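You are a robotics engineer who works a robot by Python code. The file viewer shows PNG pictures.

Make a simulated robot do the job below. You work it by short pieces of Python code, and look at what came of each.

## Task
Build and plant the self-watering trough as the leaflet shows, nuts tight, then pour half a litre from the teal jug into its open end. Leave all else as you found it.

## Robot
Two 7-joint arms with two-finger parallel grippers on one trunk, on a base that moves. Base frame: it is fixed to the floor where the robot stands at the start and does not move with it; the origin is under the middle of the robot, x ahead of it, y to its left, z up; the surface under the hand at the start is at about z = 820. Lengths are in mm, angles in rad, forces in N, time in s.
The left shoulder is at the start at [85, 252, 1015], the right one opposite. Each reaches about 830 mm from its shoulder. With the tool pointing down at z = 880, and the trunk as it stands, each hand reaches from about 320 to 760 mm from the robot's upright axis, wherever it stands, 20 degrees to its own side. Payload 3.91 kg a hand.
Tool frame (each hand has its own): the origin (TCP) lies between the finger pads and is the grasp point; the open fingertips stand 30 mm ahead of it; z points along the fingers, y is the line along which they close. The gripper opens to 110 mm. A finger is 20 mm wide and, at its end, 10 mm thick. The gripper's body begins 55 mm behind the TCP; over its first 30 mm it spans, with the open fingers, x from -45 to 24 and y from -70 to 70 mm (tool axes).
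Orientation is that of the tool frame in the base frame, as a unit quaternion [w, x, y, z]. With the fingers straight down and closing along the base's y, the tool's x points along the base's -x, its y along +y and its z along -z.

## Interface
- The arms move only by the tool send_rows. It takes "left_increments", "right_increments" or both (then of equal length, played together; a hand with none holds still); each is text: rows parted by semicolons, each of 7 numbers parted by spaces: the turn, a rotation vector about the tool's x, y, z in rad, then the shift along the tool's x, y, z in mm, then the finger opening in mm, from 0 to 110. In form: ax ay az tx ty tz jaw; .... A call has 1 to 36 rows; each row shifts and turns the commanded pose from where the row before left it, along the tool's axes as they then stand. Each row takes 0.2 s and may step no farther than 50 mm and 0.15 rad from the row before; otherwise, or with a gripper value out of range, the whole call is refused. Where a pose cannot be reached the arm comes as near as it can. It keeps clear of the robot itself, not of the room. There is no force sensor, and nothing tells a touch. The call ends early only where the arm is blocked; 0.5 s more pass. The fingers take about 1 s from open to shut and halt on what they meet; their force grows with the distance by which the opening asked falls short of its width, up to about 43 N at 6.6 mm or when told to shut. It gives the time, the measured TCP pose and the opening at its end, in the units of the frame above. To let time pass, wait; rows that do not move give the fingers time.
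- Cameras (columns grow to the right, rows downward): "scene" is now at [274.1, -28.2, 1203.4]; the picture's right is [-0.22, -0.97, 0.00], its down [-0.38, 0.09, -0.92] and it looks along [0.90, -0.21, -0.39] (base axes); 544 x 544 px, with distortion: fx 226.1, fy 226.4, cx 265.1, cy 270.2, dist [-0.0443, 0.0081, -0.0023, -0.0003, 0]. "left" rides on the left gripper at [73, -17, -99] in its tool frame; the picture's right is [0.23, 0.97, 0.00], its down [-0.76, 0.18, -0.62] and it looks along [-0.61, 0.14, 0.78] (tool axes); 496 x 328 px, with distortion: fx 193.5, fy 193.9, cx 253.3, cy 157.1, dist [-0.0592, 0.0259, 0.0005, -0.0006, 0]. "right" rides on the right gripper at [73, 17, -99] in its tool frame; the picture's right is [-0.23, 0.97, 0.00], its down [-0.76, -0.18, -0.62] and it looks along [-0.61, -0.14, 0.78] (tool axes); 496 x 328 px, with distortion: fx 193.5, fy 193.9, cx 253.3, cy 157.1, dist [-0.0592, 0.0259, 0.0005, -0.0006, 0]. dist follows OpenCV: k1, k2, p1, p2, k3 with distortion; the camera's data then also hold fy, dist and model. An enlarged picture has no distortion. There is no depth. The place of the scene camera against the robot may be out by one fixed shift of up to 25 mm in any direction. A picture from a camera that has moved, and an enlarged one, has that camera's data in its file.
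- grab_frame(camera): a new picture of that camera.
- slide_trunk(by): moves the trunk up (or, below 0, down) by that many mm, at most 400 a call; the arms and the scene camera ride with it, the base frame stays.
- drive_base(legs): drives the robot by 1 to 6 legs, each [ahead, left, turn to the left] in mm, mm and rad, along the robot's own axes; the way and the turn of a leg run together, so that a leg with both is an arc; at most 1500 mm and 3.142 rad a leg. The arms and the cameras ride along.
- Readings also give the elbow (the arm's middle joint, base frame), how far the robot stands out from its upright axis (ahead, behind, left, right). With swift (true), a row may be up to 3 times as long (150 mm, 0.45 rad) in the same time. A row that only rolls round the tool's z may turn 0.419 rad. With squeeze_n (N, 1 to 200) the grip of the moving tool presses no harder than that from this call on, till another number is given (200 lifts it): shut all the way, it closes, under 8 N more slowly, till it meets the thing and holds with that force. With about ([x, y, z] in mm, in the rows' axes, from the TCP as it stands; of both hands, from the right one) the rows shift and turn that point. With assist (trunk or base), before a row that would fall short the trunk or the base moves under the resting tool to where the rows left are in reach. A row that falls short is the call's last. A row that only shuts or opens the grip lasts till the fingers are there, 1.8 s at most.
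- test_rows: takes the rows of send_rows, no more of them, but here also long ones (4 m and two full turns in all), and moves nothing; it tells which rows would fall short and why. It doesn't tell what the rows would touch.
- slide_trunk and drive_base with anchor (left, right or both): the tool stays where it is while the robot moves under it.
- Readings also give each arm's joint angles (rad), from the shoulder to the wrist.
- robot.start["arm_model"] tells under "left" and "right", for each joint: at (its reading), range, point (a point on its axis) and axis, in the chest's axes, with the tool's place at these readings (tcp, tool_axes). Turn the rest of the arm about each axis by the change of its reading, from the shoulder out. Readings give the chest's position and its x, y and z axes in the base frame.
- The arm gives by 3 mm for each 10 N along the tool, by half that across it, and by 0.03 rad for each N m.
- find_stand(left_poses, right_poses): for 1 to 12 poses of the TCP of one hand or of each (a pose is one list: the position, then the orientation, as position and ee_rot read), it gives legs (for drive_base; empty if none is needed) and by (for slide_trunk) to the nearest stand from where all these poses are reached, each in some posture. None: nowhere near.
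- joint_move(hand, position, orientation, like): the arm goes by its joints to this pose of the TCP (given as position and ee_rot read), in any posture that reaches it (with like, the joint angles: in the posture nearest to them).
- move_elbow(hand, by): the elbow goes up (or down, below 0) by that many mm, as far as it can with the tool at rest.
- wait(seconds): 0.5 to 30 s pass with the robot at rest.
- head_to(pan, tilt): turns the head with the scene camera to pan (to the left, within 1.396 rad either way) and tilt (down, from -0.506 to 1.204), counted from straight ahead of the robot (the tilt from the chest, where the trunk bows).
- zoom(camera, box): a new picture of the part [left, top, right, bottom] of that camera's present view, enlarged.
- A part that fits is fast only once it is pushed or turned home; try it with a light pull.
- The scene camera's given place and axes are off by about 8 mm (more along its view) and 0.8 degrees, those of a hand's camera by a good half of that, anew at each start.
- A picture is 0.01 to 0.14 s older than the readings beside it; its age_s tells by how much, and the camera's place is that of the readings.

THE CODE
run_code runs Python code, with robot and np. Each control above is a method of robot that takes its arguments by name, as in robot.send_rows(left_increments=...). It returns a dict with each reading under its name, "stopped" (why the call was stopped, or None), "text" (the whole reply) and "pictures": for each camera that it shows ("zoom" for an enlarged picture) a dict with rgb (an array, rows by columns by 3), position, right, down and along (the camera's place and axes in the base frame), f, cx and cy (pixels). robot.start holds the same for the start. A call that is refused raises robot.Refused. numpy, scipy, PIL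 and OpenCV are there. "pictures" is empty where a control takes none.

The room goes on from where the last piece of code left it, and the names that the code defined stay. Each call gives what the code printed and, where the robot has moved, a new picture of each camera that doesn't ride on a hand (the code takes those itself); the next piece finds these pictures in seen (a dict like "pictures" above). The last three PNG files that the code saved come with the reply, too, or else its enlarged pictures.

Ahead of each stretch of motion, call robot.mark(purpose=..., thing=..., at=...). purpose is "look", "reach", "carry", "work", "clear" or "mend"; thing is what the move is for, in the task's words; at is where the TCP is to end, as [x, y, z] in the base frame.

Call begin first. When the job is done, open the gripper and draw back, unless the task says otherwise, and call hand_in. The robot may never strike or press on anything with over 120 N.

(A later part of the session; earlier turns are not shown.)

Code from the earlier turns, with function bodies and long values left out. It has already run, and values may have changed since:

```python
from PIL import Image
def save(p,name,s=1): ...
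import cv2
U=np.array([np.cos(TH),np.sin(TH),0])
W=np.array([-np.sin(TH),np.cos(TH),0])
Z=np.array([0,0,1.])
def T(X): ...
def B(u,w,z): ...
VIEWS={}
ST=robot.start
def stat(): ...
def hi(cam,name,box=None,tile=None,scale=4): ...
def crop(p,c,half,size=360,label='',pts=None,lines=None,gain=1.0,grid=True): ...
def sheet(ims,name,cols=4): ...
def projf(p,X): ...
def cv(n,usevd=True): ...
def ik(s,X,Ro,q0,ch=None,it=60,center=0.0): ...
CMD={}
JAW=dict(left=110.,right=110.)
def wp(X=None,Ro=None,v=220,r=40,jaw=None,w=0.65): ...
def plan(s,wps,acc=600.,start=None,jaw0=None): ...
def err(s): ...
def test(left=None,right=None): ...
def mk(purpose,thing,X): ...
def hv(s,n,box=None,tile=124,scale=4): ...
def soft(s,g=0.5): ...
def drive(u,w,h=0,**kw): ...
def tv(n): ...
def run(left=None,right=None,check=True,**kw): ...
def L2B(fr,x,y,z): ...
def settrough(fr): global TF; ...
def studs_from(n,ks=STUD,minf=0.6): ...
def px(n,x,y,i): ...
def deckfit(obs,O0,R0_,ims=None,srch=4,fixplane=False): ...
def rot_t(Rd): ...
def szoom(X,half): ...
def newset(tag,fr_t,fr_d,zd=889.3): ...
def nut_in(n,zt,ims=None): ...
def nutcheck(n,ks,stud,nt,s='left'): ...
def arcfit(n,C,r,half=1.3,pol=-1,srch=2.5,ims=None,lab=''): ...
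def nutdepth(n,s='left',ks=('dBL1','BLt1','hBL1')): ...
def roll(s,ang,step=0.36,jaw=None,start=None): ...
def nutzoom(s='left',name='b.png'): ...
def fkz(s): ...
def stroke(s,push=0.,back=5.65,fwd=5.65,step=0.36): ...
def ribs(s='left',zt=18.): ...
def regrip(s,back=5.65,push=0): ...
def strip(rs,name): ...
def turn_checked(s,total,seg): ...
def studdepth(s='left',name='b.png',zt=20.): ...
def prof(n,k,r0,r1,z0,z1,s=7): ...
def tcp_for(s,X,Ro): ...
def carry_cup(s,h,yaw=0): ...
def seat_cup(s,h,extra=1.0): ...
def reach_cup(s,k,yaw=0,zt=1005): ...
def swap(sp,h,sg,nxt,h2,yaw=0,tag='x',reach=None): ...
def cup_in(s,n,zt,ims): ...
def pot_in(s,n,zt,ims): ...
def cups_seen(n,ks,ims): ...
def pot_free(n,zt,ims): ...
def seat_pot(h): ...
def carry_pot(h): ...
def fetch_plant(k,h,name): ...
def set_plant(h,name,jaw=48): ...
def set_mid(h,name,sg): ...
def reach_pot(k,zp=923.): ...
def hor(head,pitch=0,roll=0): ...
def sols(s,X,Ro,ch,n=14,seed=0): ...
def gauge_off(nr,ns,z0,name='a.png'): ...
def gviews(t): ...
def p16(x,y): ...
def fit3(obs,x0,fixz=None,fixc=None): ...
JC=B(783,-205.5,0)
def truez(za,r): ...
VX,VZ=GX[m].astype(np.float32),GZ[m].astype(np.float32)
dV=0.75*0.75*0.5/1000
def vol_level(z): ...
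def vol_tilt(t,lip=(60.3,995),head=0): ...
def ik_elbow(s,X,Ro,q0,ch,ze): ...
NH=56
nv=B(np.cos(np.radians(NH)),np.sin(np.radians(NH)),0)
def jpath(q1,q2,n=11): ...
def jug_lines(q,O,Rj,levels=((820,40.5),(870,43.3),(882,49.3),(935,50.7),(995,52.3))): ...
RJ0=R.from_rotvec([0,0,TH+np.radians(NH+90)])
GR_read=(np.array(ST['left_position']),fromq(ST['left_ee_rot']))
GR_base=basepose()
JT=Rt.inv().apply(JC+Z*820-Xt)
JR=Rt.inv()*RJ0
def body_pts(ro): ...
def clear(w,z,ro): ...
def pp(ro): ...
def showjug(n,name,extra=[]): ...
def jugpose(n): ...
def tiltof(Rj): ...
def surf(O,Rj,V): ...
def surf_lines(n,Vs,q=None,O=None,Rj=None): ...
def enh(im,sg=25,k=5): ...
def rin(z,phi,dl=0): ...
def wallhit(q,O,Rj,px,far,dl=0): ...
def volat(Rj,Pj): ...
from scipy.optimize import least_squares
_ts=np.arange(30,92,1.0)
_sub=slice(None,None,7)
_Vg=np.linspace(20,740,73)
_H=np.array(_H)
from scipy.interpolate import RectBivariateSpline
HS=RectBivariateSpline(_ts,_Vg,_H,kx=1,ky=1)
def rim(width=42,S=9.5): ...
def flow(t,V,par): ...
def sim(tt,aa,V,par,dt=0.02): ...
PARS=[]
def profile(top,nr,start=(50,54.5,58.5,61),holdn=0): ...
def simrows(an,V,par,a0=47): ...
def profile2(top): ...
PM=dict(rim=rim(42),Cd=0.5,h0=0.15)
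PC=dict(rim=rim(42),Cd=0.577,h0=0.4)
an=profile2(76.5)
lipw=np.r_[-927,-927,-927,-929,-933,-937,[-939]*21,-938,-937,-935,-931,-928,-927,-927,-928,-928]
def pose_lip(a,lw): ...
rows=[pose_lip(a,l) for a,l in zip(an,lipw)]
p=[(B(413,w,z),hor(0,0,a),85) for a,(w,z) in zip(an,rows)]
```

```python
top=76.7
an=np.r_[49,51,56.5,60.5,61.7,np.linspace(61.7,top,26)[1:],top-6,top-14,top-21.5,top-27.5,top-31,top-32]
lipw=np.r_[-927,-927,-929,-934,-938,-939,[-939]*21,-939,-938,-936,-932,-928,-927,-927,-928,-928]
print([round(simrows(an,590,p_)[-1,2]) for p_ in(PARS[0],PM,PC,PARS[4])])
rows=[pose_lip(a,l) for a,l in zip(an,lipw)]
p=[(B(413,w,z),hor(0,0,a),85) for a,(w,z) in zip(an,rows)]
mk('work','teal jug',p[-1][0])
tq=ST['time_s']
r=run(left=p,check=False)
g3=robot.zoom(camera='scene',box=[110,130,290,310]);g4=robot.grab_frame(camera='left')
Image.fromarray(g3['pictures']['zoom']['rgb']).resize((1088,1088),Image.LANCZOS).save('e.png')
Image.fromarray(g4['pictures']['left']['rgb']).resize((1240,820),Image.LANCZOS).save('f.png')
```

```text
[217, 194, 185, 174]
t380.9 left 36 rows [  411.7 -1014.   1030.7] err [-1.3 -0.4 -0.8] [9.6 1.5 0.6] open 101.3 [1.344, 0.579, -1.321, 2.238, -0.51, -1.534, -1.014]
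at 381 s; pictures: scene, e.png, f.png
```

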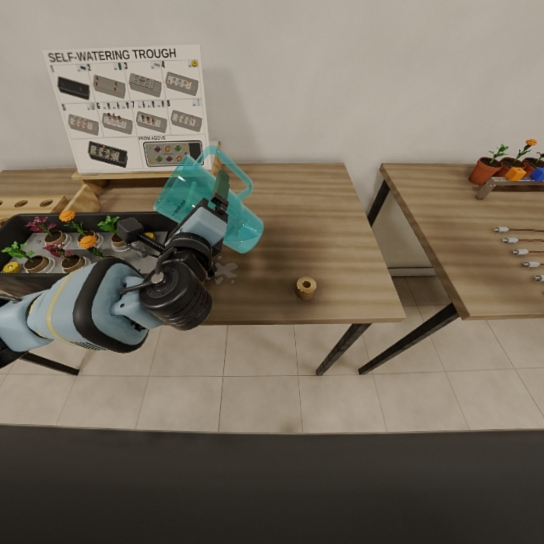

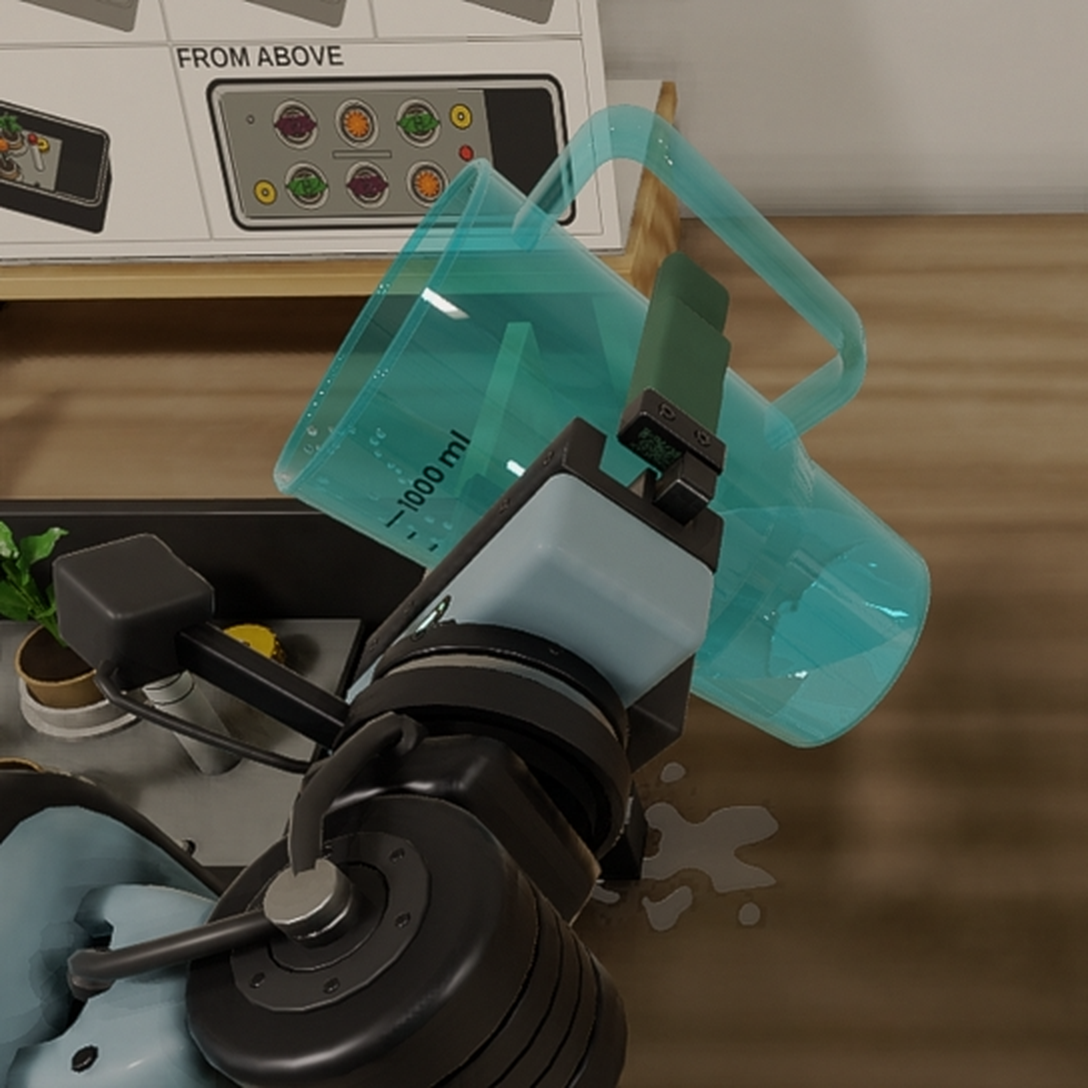

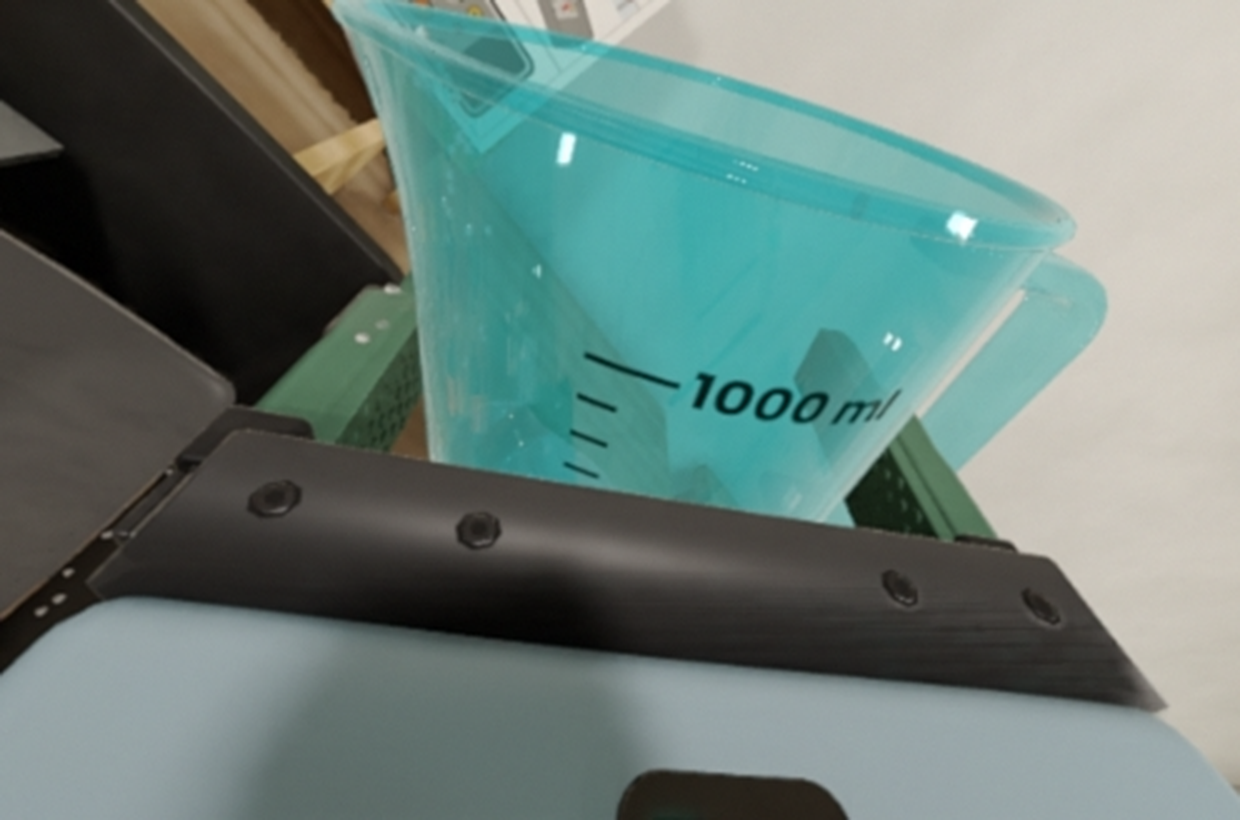

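```python
hv('left','l44',[0,0,330,328])
hi('scene','s45',[130,150,300,320],tile=90,scale=6)
hi('scene','s46',[190,185,280,275],tile=90,scale=6)
ims=[]
for n in('s45','s46'):
    q=dict(cv(n));O,Rj=jugpose(n);c=projf(q,O+Rj.apply([0,0,45]))
    ims.append(crop(q,c,q['f']*0.125,900,label=n,lines=surf_lines(n,[160,190,220],q,O,Rj)))
    q['rgb']=enh(q['rgb'],q['f']/90,5);ims.append(crop(q,c,q['f']*0.125,900,label=n))
sheet(ims,'a.png',2);print(tiltof(Rj));save(VIEWS['l44'],'b.png',0.8)
```

```text
44.22235945509311
at 383 s; pictures: a.png, b.png
```

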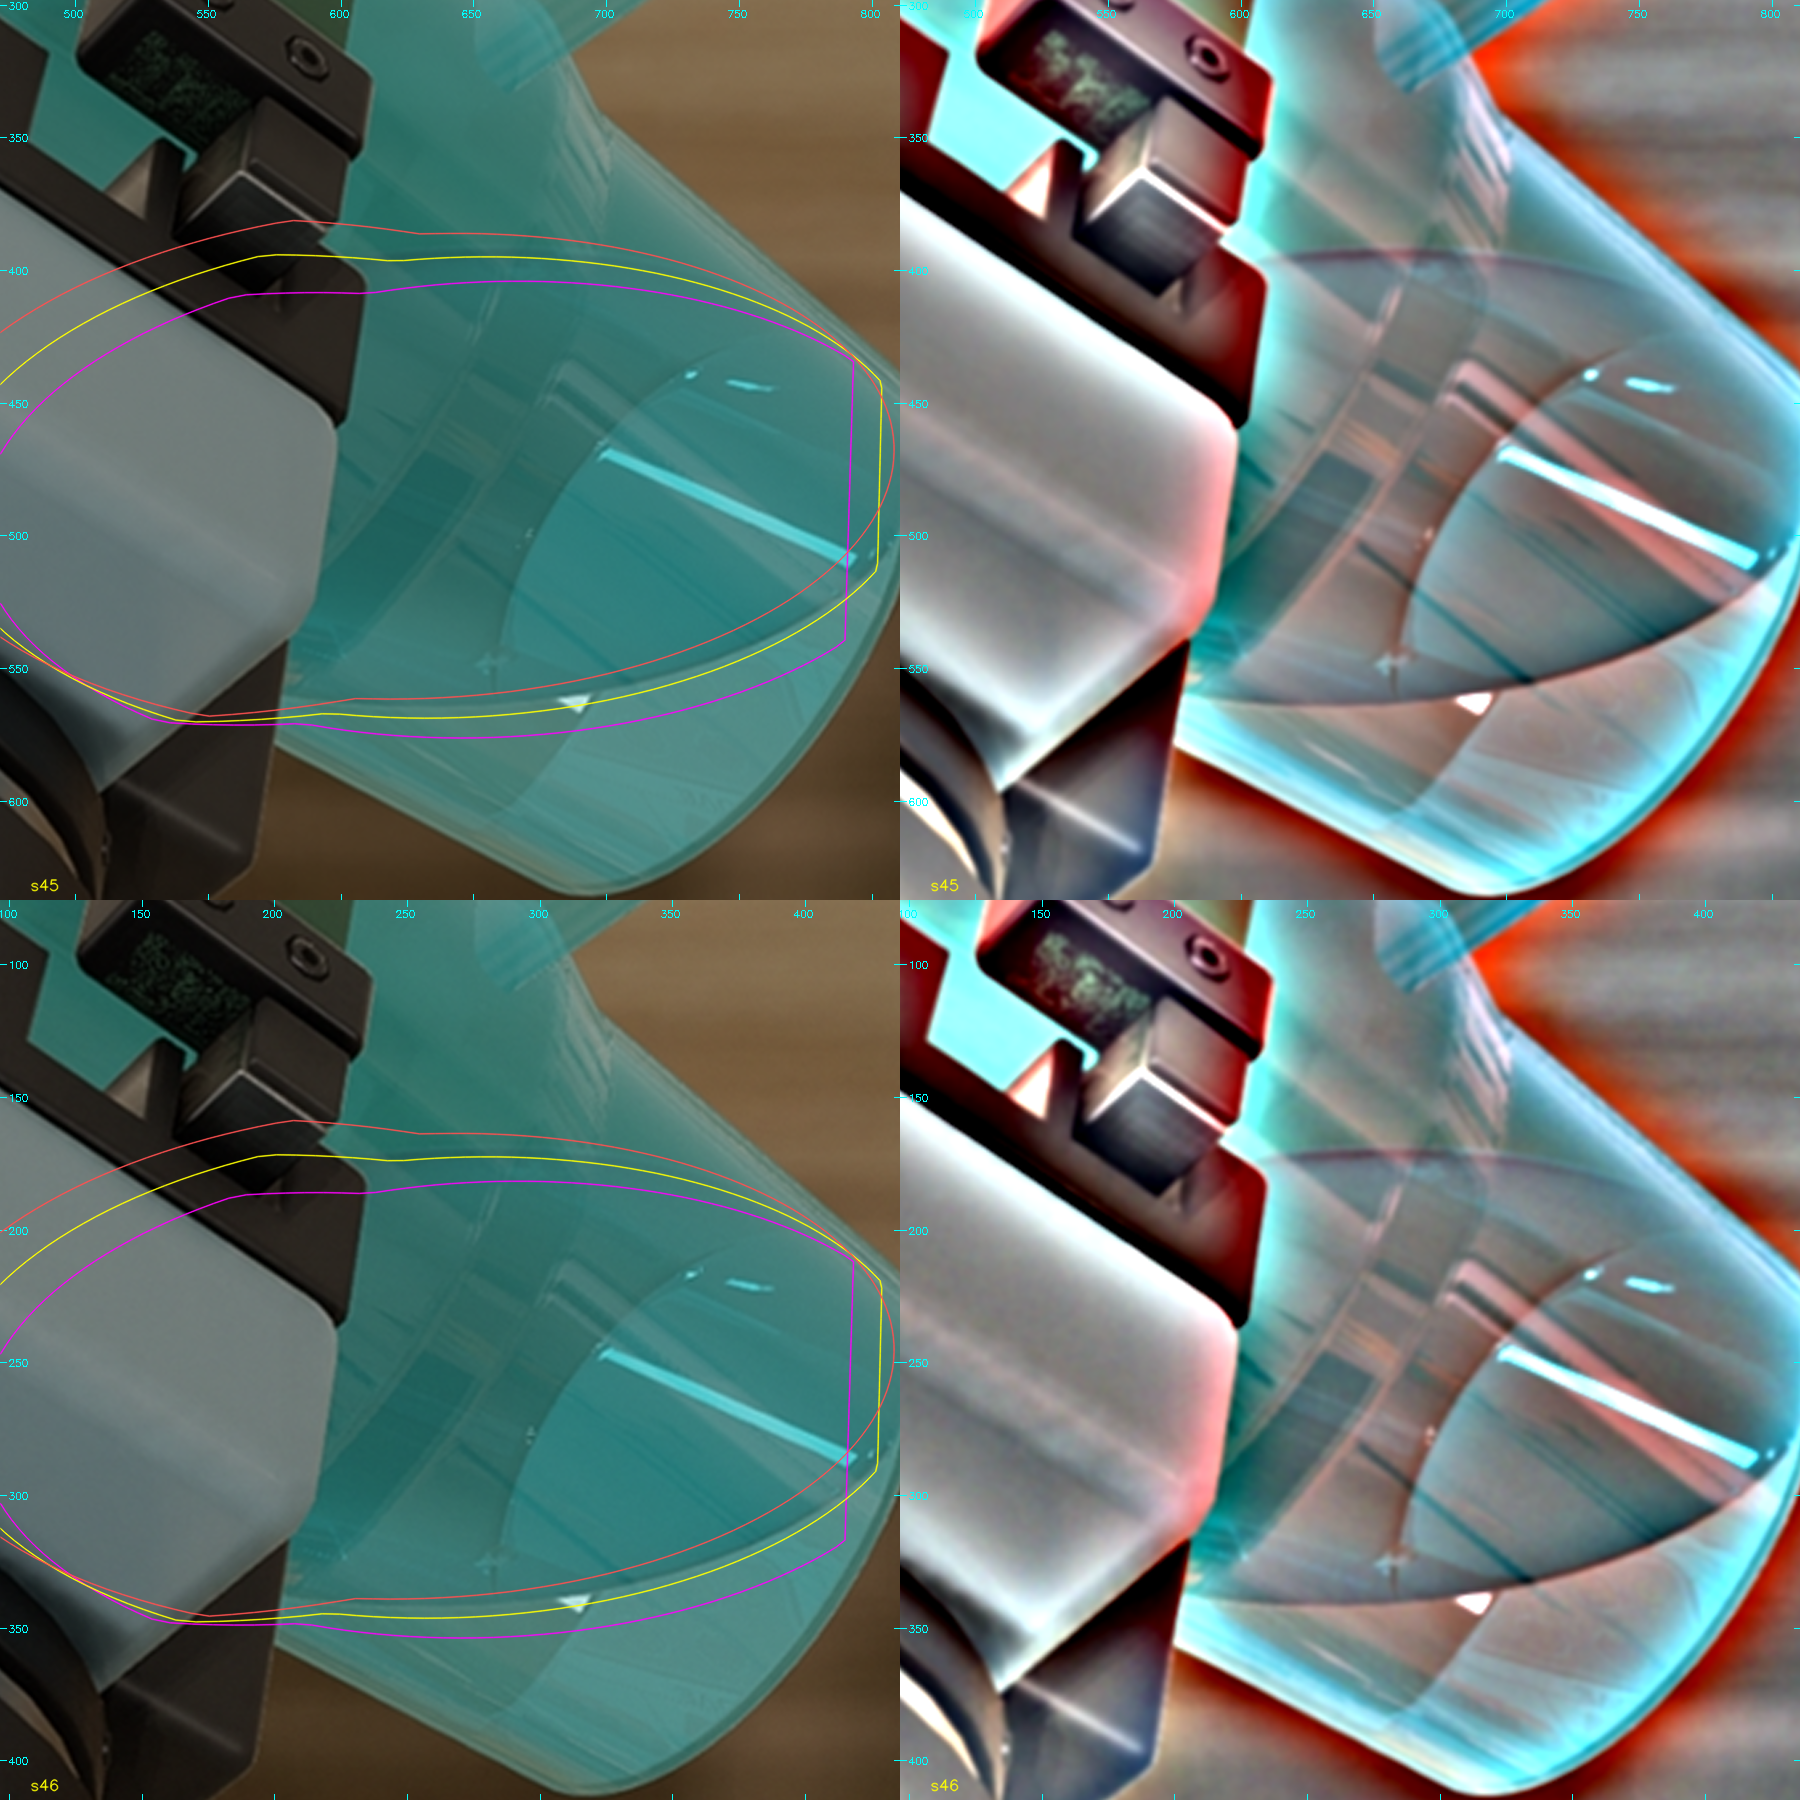

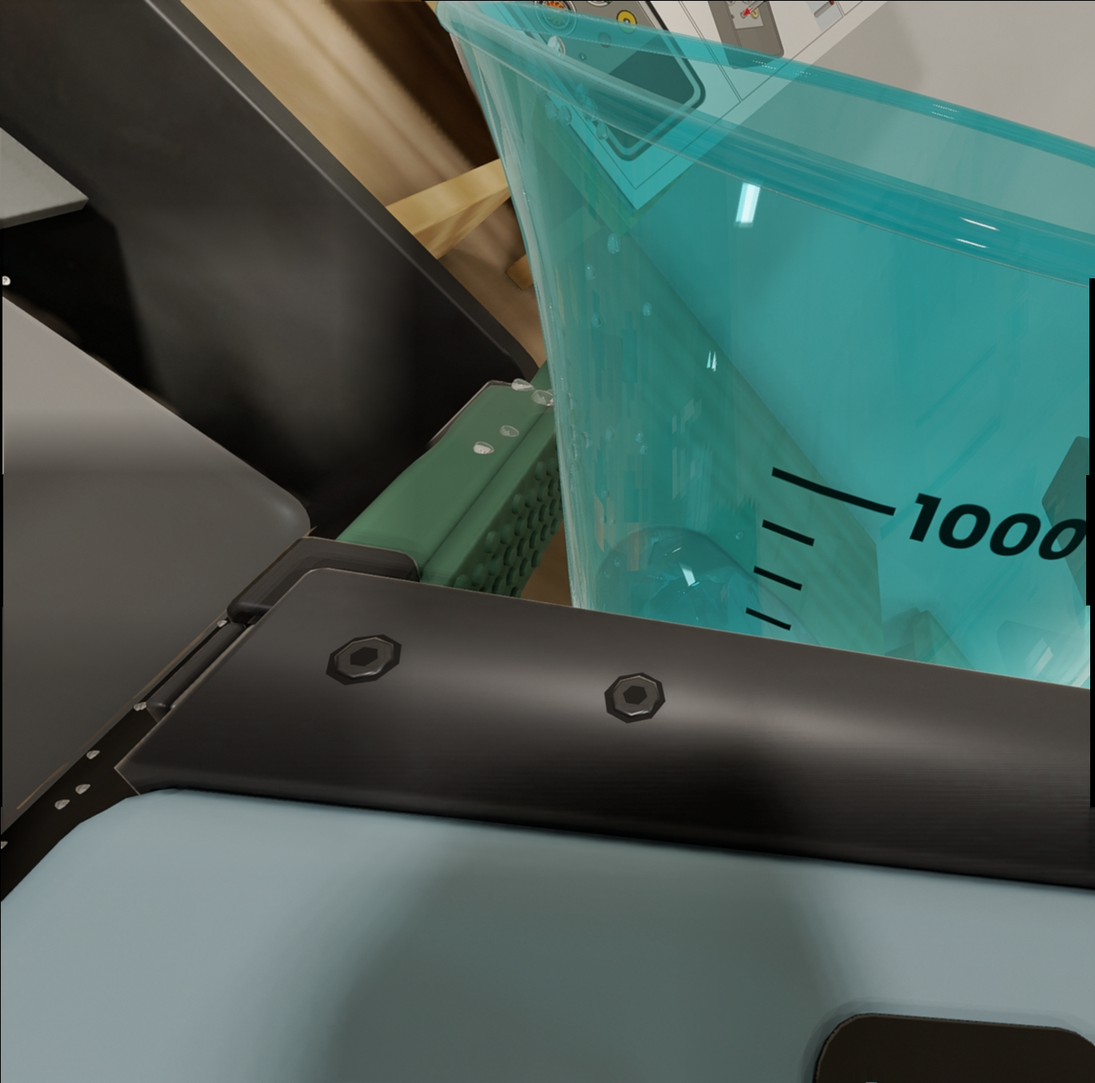

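```python
soft('left',0.4)
mk('carry','teal jug',GR_read[0])
p=plan('left',[wp(B(413,-1030,1075),hor(0,0,26),v=110,r=25,w=0.45),wp(B(414,-1073,1142),hor(0),v=130,r=0,w=0.45)],250)
print([clear(T(X)[1],X[2],np.degrees((Ro*hor(0).inv()).magnitude()))[:2] for X,Ro,j in p])
r=run(left=p)
stat()
hv('left','l45',[60,0,470,215])
q=tv('l45');im=q['rgb'].copy()
for L,c in jug_lines(q,JT,JR,((995,52.3),)): cv2.polylines(im,[np.round(L).astype(np.int32)],False,c,1,cv2.LINE_AA)
O,Rj=jugpose('l45');q=cv('l45')
for L,c in surf_lines('l45',[175,205,235],q,O,Rj): cv2.polylines(im,[np.round(L).astype(np.int32)],False,c,1,cv2.LINE_AA)
Image.fromarray(im).save('a.png');print(GR_base,T(GR_read[0]))
```

```text
[(np.float64(35.4), np.float64(16.8)), (np.float64(41.2), np.float64(27.0)), (np.float64(50.7), np.float64(41.1)), (np.float64(54.5), np.float64(56.1)), (np.float64(57.4), np.float64(71.5)), (np.float64(60.5), np.float64(88.3)), (np.float64(66.3), np.float64(105.9)), (np.float64(74.9), np.float64(124.0)), (np.float64(85.4), np.float64(141.6)), (np.float64(93.3), np.float64(153.5)), (np.float64(96.9), np.float64(158.6))]
t385.6 left 11 rows [  413.  -1074.   1144.4] err [-1.  -1.   2.4] [ 0.4  2.8 -5.4] open 101.3 [1.758, 0.386, -1.379, 2.204, -0.173, -1.777, -1.787]
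t 385.6 stop None base [ -110.5 -1124.3] -0.0025 trunk [-419.0, 96.0] chest [  -71.3 -1121.2  1164.2]
  left [  413.  -1074.   1144.4] [-0.091, 0.702, 0.091, 0.7] 101.3 [1.758, 0.386, -1.379, 2.204, -0.173, -1.777, -1.787] elb [ 258.2 -771.5 1082.8]
  right [  273.2 -1566.8  1084.2] [0.0, -0.13, 0.992, 0.002] 39.8 [2.108, 1.443, -1.309, 1.998, 1.742, -1.894, 0.583] elb [   15.3 -1698.   1171.4]
(array([  46.6, -691.7]), np.float64(0.0014552829488562735)) [ 781.9 -207.1  936.4]
at 386 s; pictures: scene, a.png
```

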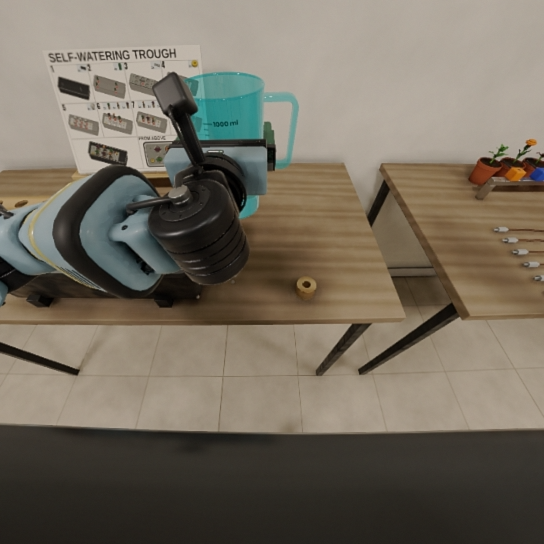

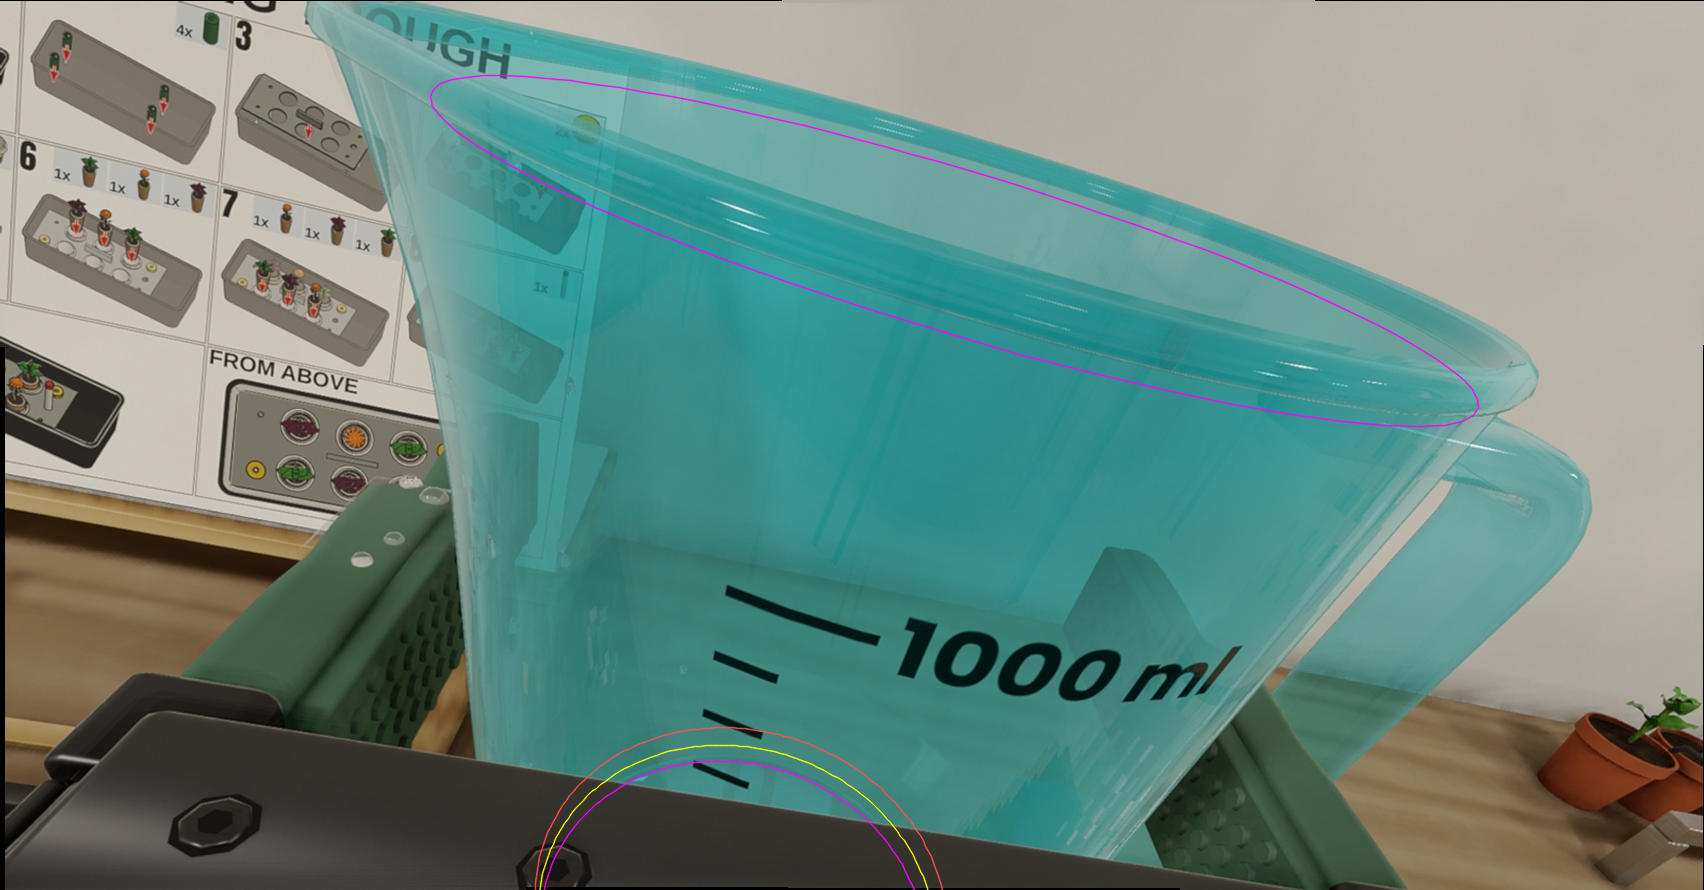

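```python
hv('left','l46',[170,150,294,232],tile=124,scale=6)
q=dict(cv('l46'));O,Rj=jugpose('l46');c=projf(q,O+Rj.apply([0,0,45])+U*42)
L=surf_lines('l46',[175,205,235],q,O,Rj)
a=crop(q,c,260,900,pts=[(l[::6],col) for l,col in L],gain=1.2)
q['rgb']=enh(q['rgb'],14,5);b=crop(q,c,260,900,pts=[(l[::6],col) for l,col in L])
sheet([a,b],'a.png',2)
```

```text
at 386 s; pictures: a.png
```

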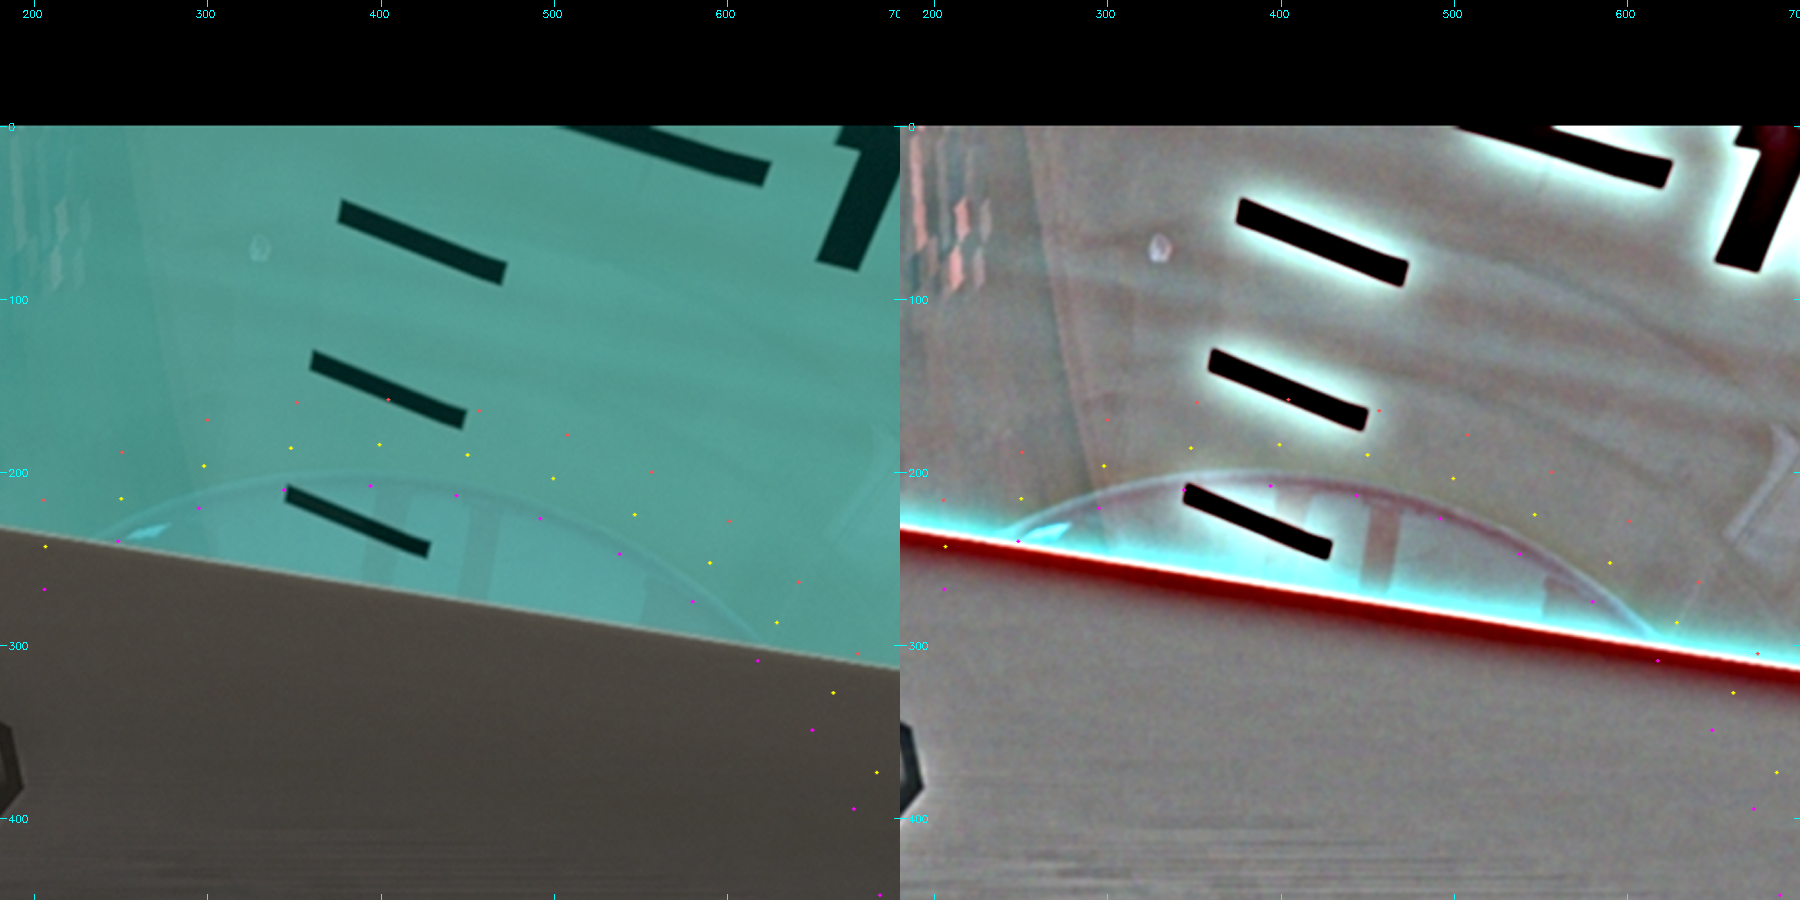

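```python
mk('carry','teal jug',GR_read[0])
r=drive(46.6,-690)
Xs=GR_read[0];Rs=GR_read[1]
p=plan('left',[wp(Xs+Z*150-nv*40-W*40,hor(NH-6),v=200,r=110,w=0.5),wp(Xs+Z*45,hor(NH),v=170,r=20),wp(Xs+Z*9,hor(NH),v=80,r=0)],250)
q=np.array(ST['left_joint angles'])
for X,Ro,j in p[::2]:
    q,e,el=ik('left',X,Ro,q);print(np.round(T(X)),np.round(T(el)),np.round(q,2).tolist(),round(e,1))
print(len(p),test(left=p),T((Rs*hor(NH).inv()).as_rotvec())*1000)
hi('scene','s47',[120,230,480,410]);save(VIEWS['s47'],'a.png')
```

```text
t 389.7 stop None base [  48.1 -691.8] -0.0115 trunk [-418.0, 96.0] chest [  86.5 -692.  1164.7]
  left [ 574.4 -649.3 1143.7] [-0.088, 0.702, 0.088, 0.701] 101.3 [1.758, 0.386, -1.381, 2.204, -0.173, -1.777, -1.785] elb [ 421.1 -342.8 1084.8]
  right [  428.8 -1137.8  1083.6] [0.001, -0.126, 0.992, 0.001] 39.8 [2.108, 1.443, -1.309, 1.998, 1.742, -1.894, 0.583] elb [  170.6 -1272.1  1173.9]
left (array([ 1.3, -4.1,  1.7]), array([ 0.2,  1.4, -5. ]))
right (array([ 2.1, -1.6, -0.8]), array([-0.6, -1.9,  1.5]))
[ 577. -640. 1142.] [ 418. -340. 1083.] [1.75, 0.41, -1.38, 2.2, -0.18, -1.77, -1.78] 0.0
[ 598. -599. 1135.] [ 409. -315. 1082.] [1.74, 0.49, -1.37, 2.18, -0.19, -1.77, -1.77] 0.0
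[ 632. -531. 1125.] [ 392. -281. 1081.] [1.72, 0.6, -1.36, 2.1, -0.21, -1.75, -1.73] 0.0
[ 668. -460. 1114.] [ 378. -258. 1081.] [1.71, 0.68, -1.34, 1.97, -0.22, -1.71, -1.7] 0.0
[ 704. -390. 1103.] [ 370. -247. 1082.] [1.7, 0.72, -1.32, 1.79, -0.22, -1.66, -1.66] 0.0
[ 740. -319. 1091.] [ 372. -249. 1082.] [1.7, 0.71, -1.31, 1.54, -0.23, -1.59, -1.62] 0.0
[ 765. -261. 1055.] [ 377. -260. 1073.] [1.68, 0.67, -1.32, 1.29, -0.26, -1.5, -1.54] 0.0
[ 777. -222. 1003.] [ 381. -276. 1055.] [1.62, 0.61, -1.34, 1.05, -0.3, -1.39, -1.42] 0.0
[ 782. -207.  968.] [ 385. -292. 1043.] [1.59, 0.56, -1.35, 0.9, -0.33, -1.32, -1.34] 0.0
[ 782. -207.  945.] [ 387. -302. 1034.] [1.57, 0.53, -1.36, 0.83, -0.35, -1.3, -1.3] 0.0
19 every row is in reach [0.  0.  0.2]
at 390 s; pictures: scene, a.png
```

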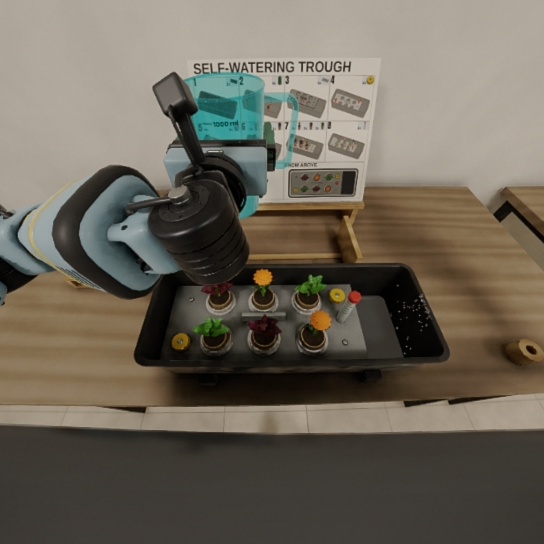

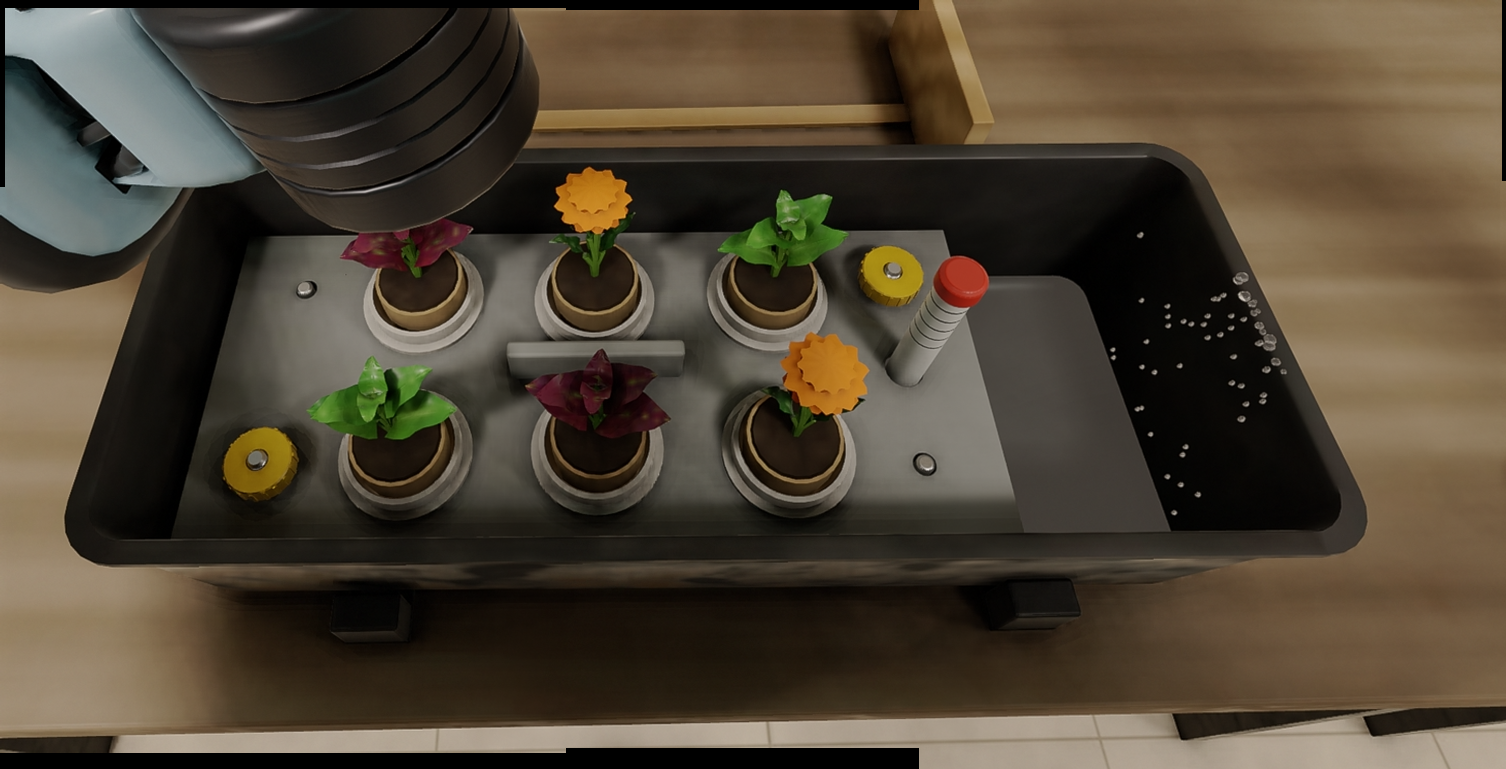

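```python
mk('carry','teal jug',Xs)
r=run(left=p)
e=np.array(ST['left_position'])-CMD['left'][0]
Xd=Xs-np.array([e[0]*0.5,e[1]*0.5,e[2]*0.7+1.0])
r=run(left=plan('left',[wp(Xd,hor(NH),v=25,r=0)],100))
print(T(np.array(ST['left_position'])-Xs))
hv('left','l47',[60,0,470,215])
q=cv('l47');im=q['rgb'].copy()
for L,c in jug_lines(q,JC+Z*820,RJ0,((995,52.3),)): cv2.polylines(im,[np.round(L).astype(np.int32)],False,c,1,cv2.LINE_AA)
Image.fromarray(im).save('a.png');O,Rj=jugpose('l47');print(T(O),tiltof(Rj))
```

```text
t394.0 left 19 rows [ 782.6 -211.8  946.6] err [ 0.7 -4.6  1.2] [-5.8 -0.7 -6.8] open 101.3 [1.548, 0.524, -1.316, 0.841, -0.372, -1.297, -1.314]
t394.9 left 3 rows [ 782.5 -209.4  935.2] err [ 0.9 -4.5  0.6] [-2.3  2.2 -8.8] open 101.3 [1.536, 0.51, -1.319, 0.803, -0.384, -1.278, -1.29]
[ 0.5 -2.2 -1.2]
[ 783.1 -208.1  819.1] 0.2002736945572426
at 395 s; pictures: scene, a.png
```

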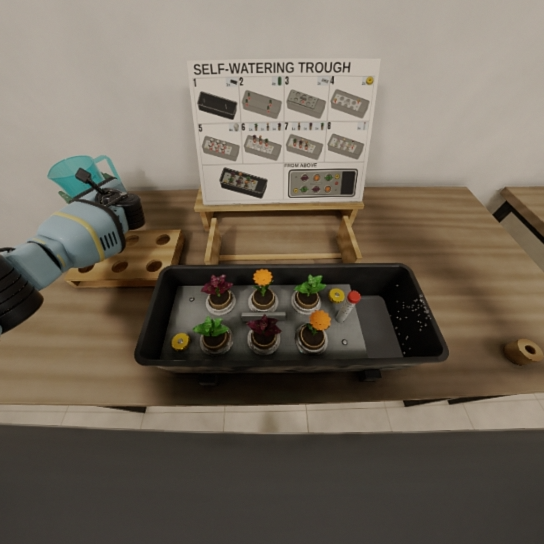

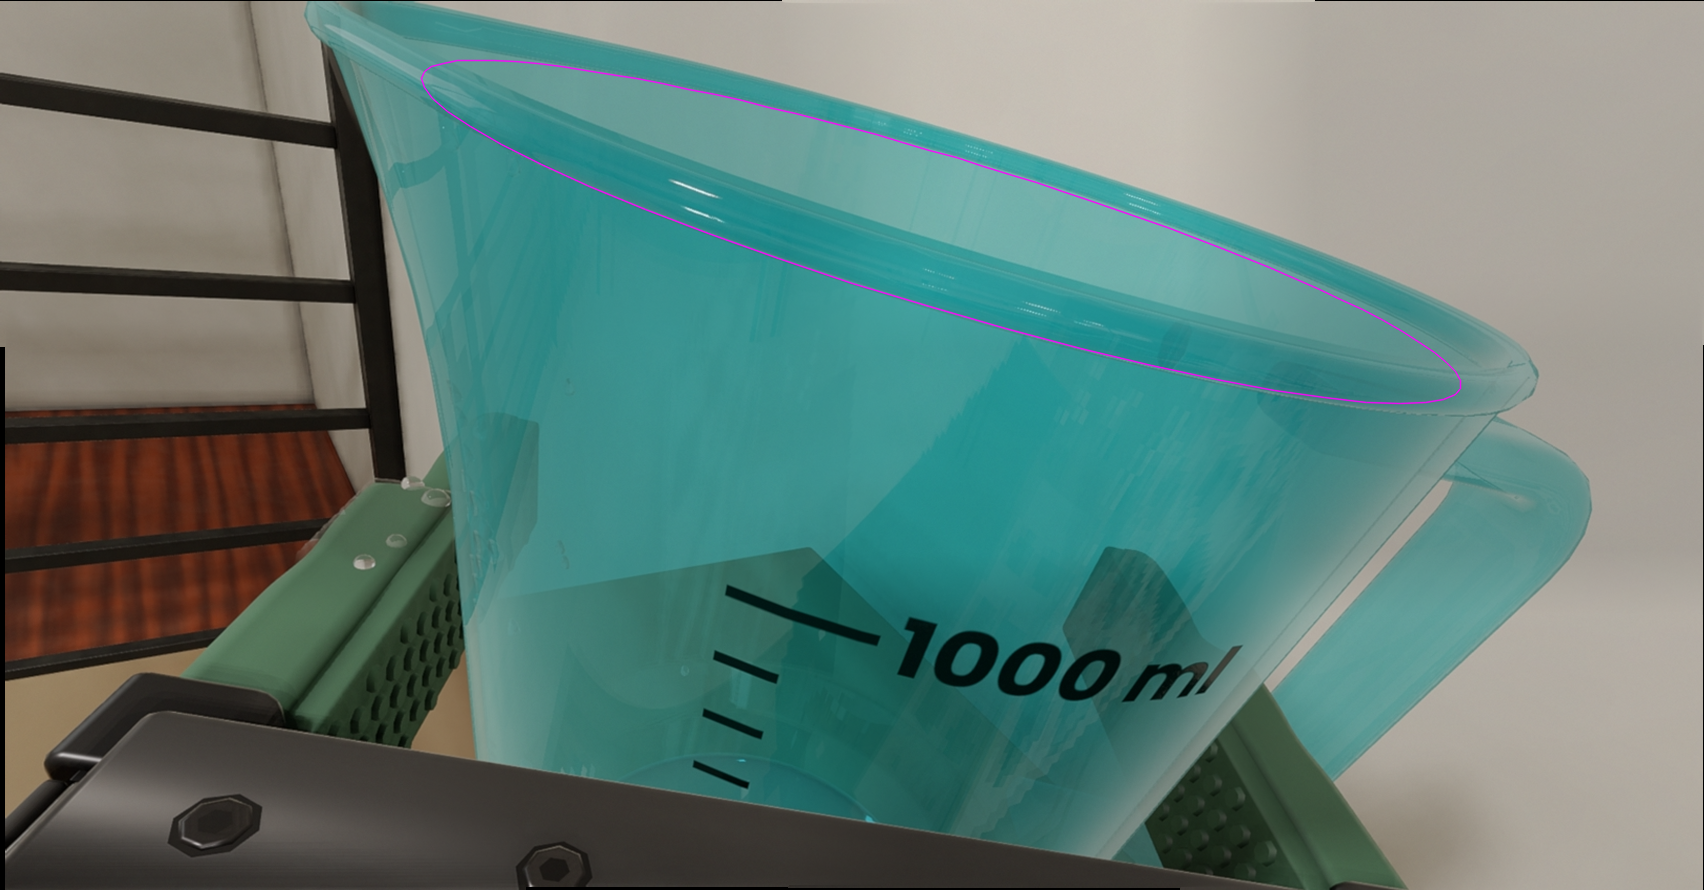

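```python
X0,R0=CMD['left'];Xe=X0-nv*150+Z*120
mk('clear','teal jug',Xe)
p=[(X0,R0,110)]*3
JAW['left']=110
p+=plan('left',[wp(X0-nv*45,R0,v=70,r=10,jaw=110),wp(X0-nv*115,R0,v=140,r=25,jaw=110),wp(Xe,R0,v=180,r=0,jaw=110)],300)
r=run(left=p)
stat()
hv('left','l48',[60,0,470,300])
q=cv('l48');im=q['rgb'].copy()
for L,c in jug_lines(q,JC+Z*820,RJ0,((820,40.5),(996,52.3)))+surf_lines('l48',[199],q,JC+Z*820,RJ0): cv2.polylines(im,[np.round(L).astype(np.int32)],False,c,1,cv2.LINE_AA)
Image.fromarray(im).save('a.png')
hi('scene','s48',[20,40,544,410]);save(VIEWS['s48'],'b.png',0.8)
```

```text
t398.9 left 14 rows [ 697.9 -332.5 1056. ] err [ 0.2 -3.3  1.4] [-3.6  1.7 -7.7] open 109.9 [1.623, 0.644, -1.312, 1.571, -0.304, -1.868, -1.592]
t 398.9 stop None base [  48. -692.] -0.0115 trunk [-418.0, 96.0] chest [  87.3 -692.5 1164.8]
  left [ 697.9 -332.5 1056. ] [-0.408, 0.578, 0.41, 0.576] 109.9 [1.623, 0.644, -1.312, 1.571, -0.304, -1.868, -1.592] elb [ 374.4 -266.4 1056.6]
  right [  427.6 -1140.   1085.3] [0.001, -0.126, 0.992, 0.002] 39.8 [2.107, 1.443, -1.311, 1.998, 1.742, -1.892, 0.583] elb [  170.6 -1272.1  1173.9]
at 399 s; pictures: scene, a.png, b.png
```

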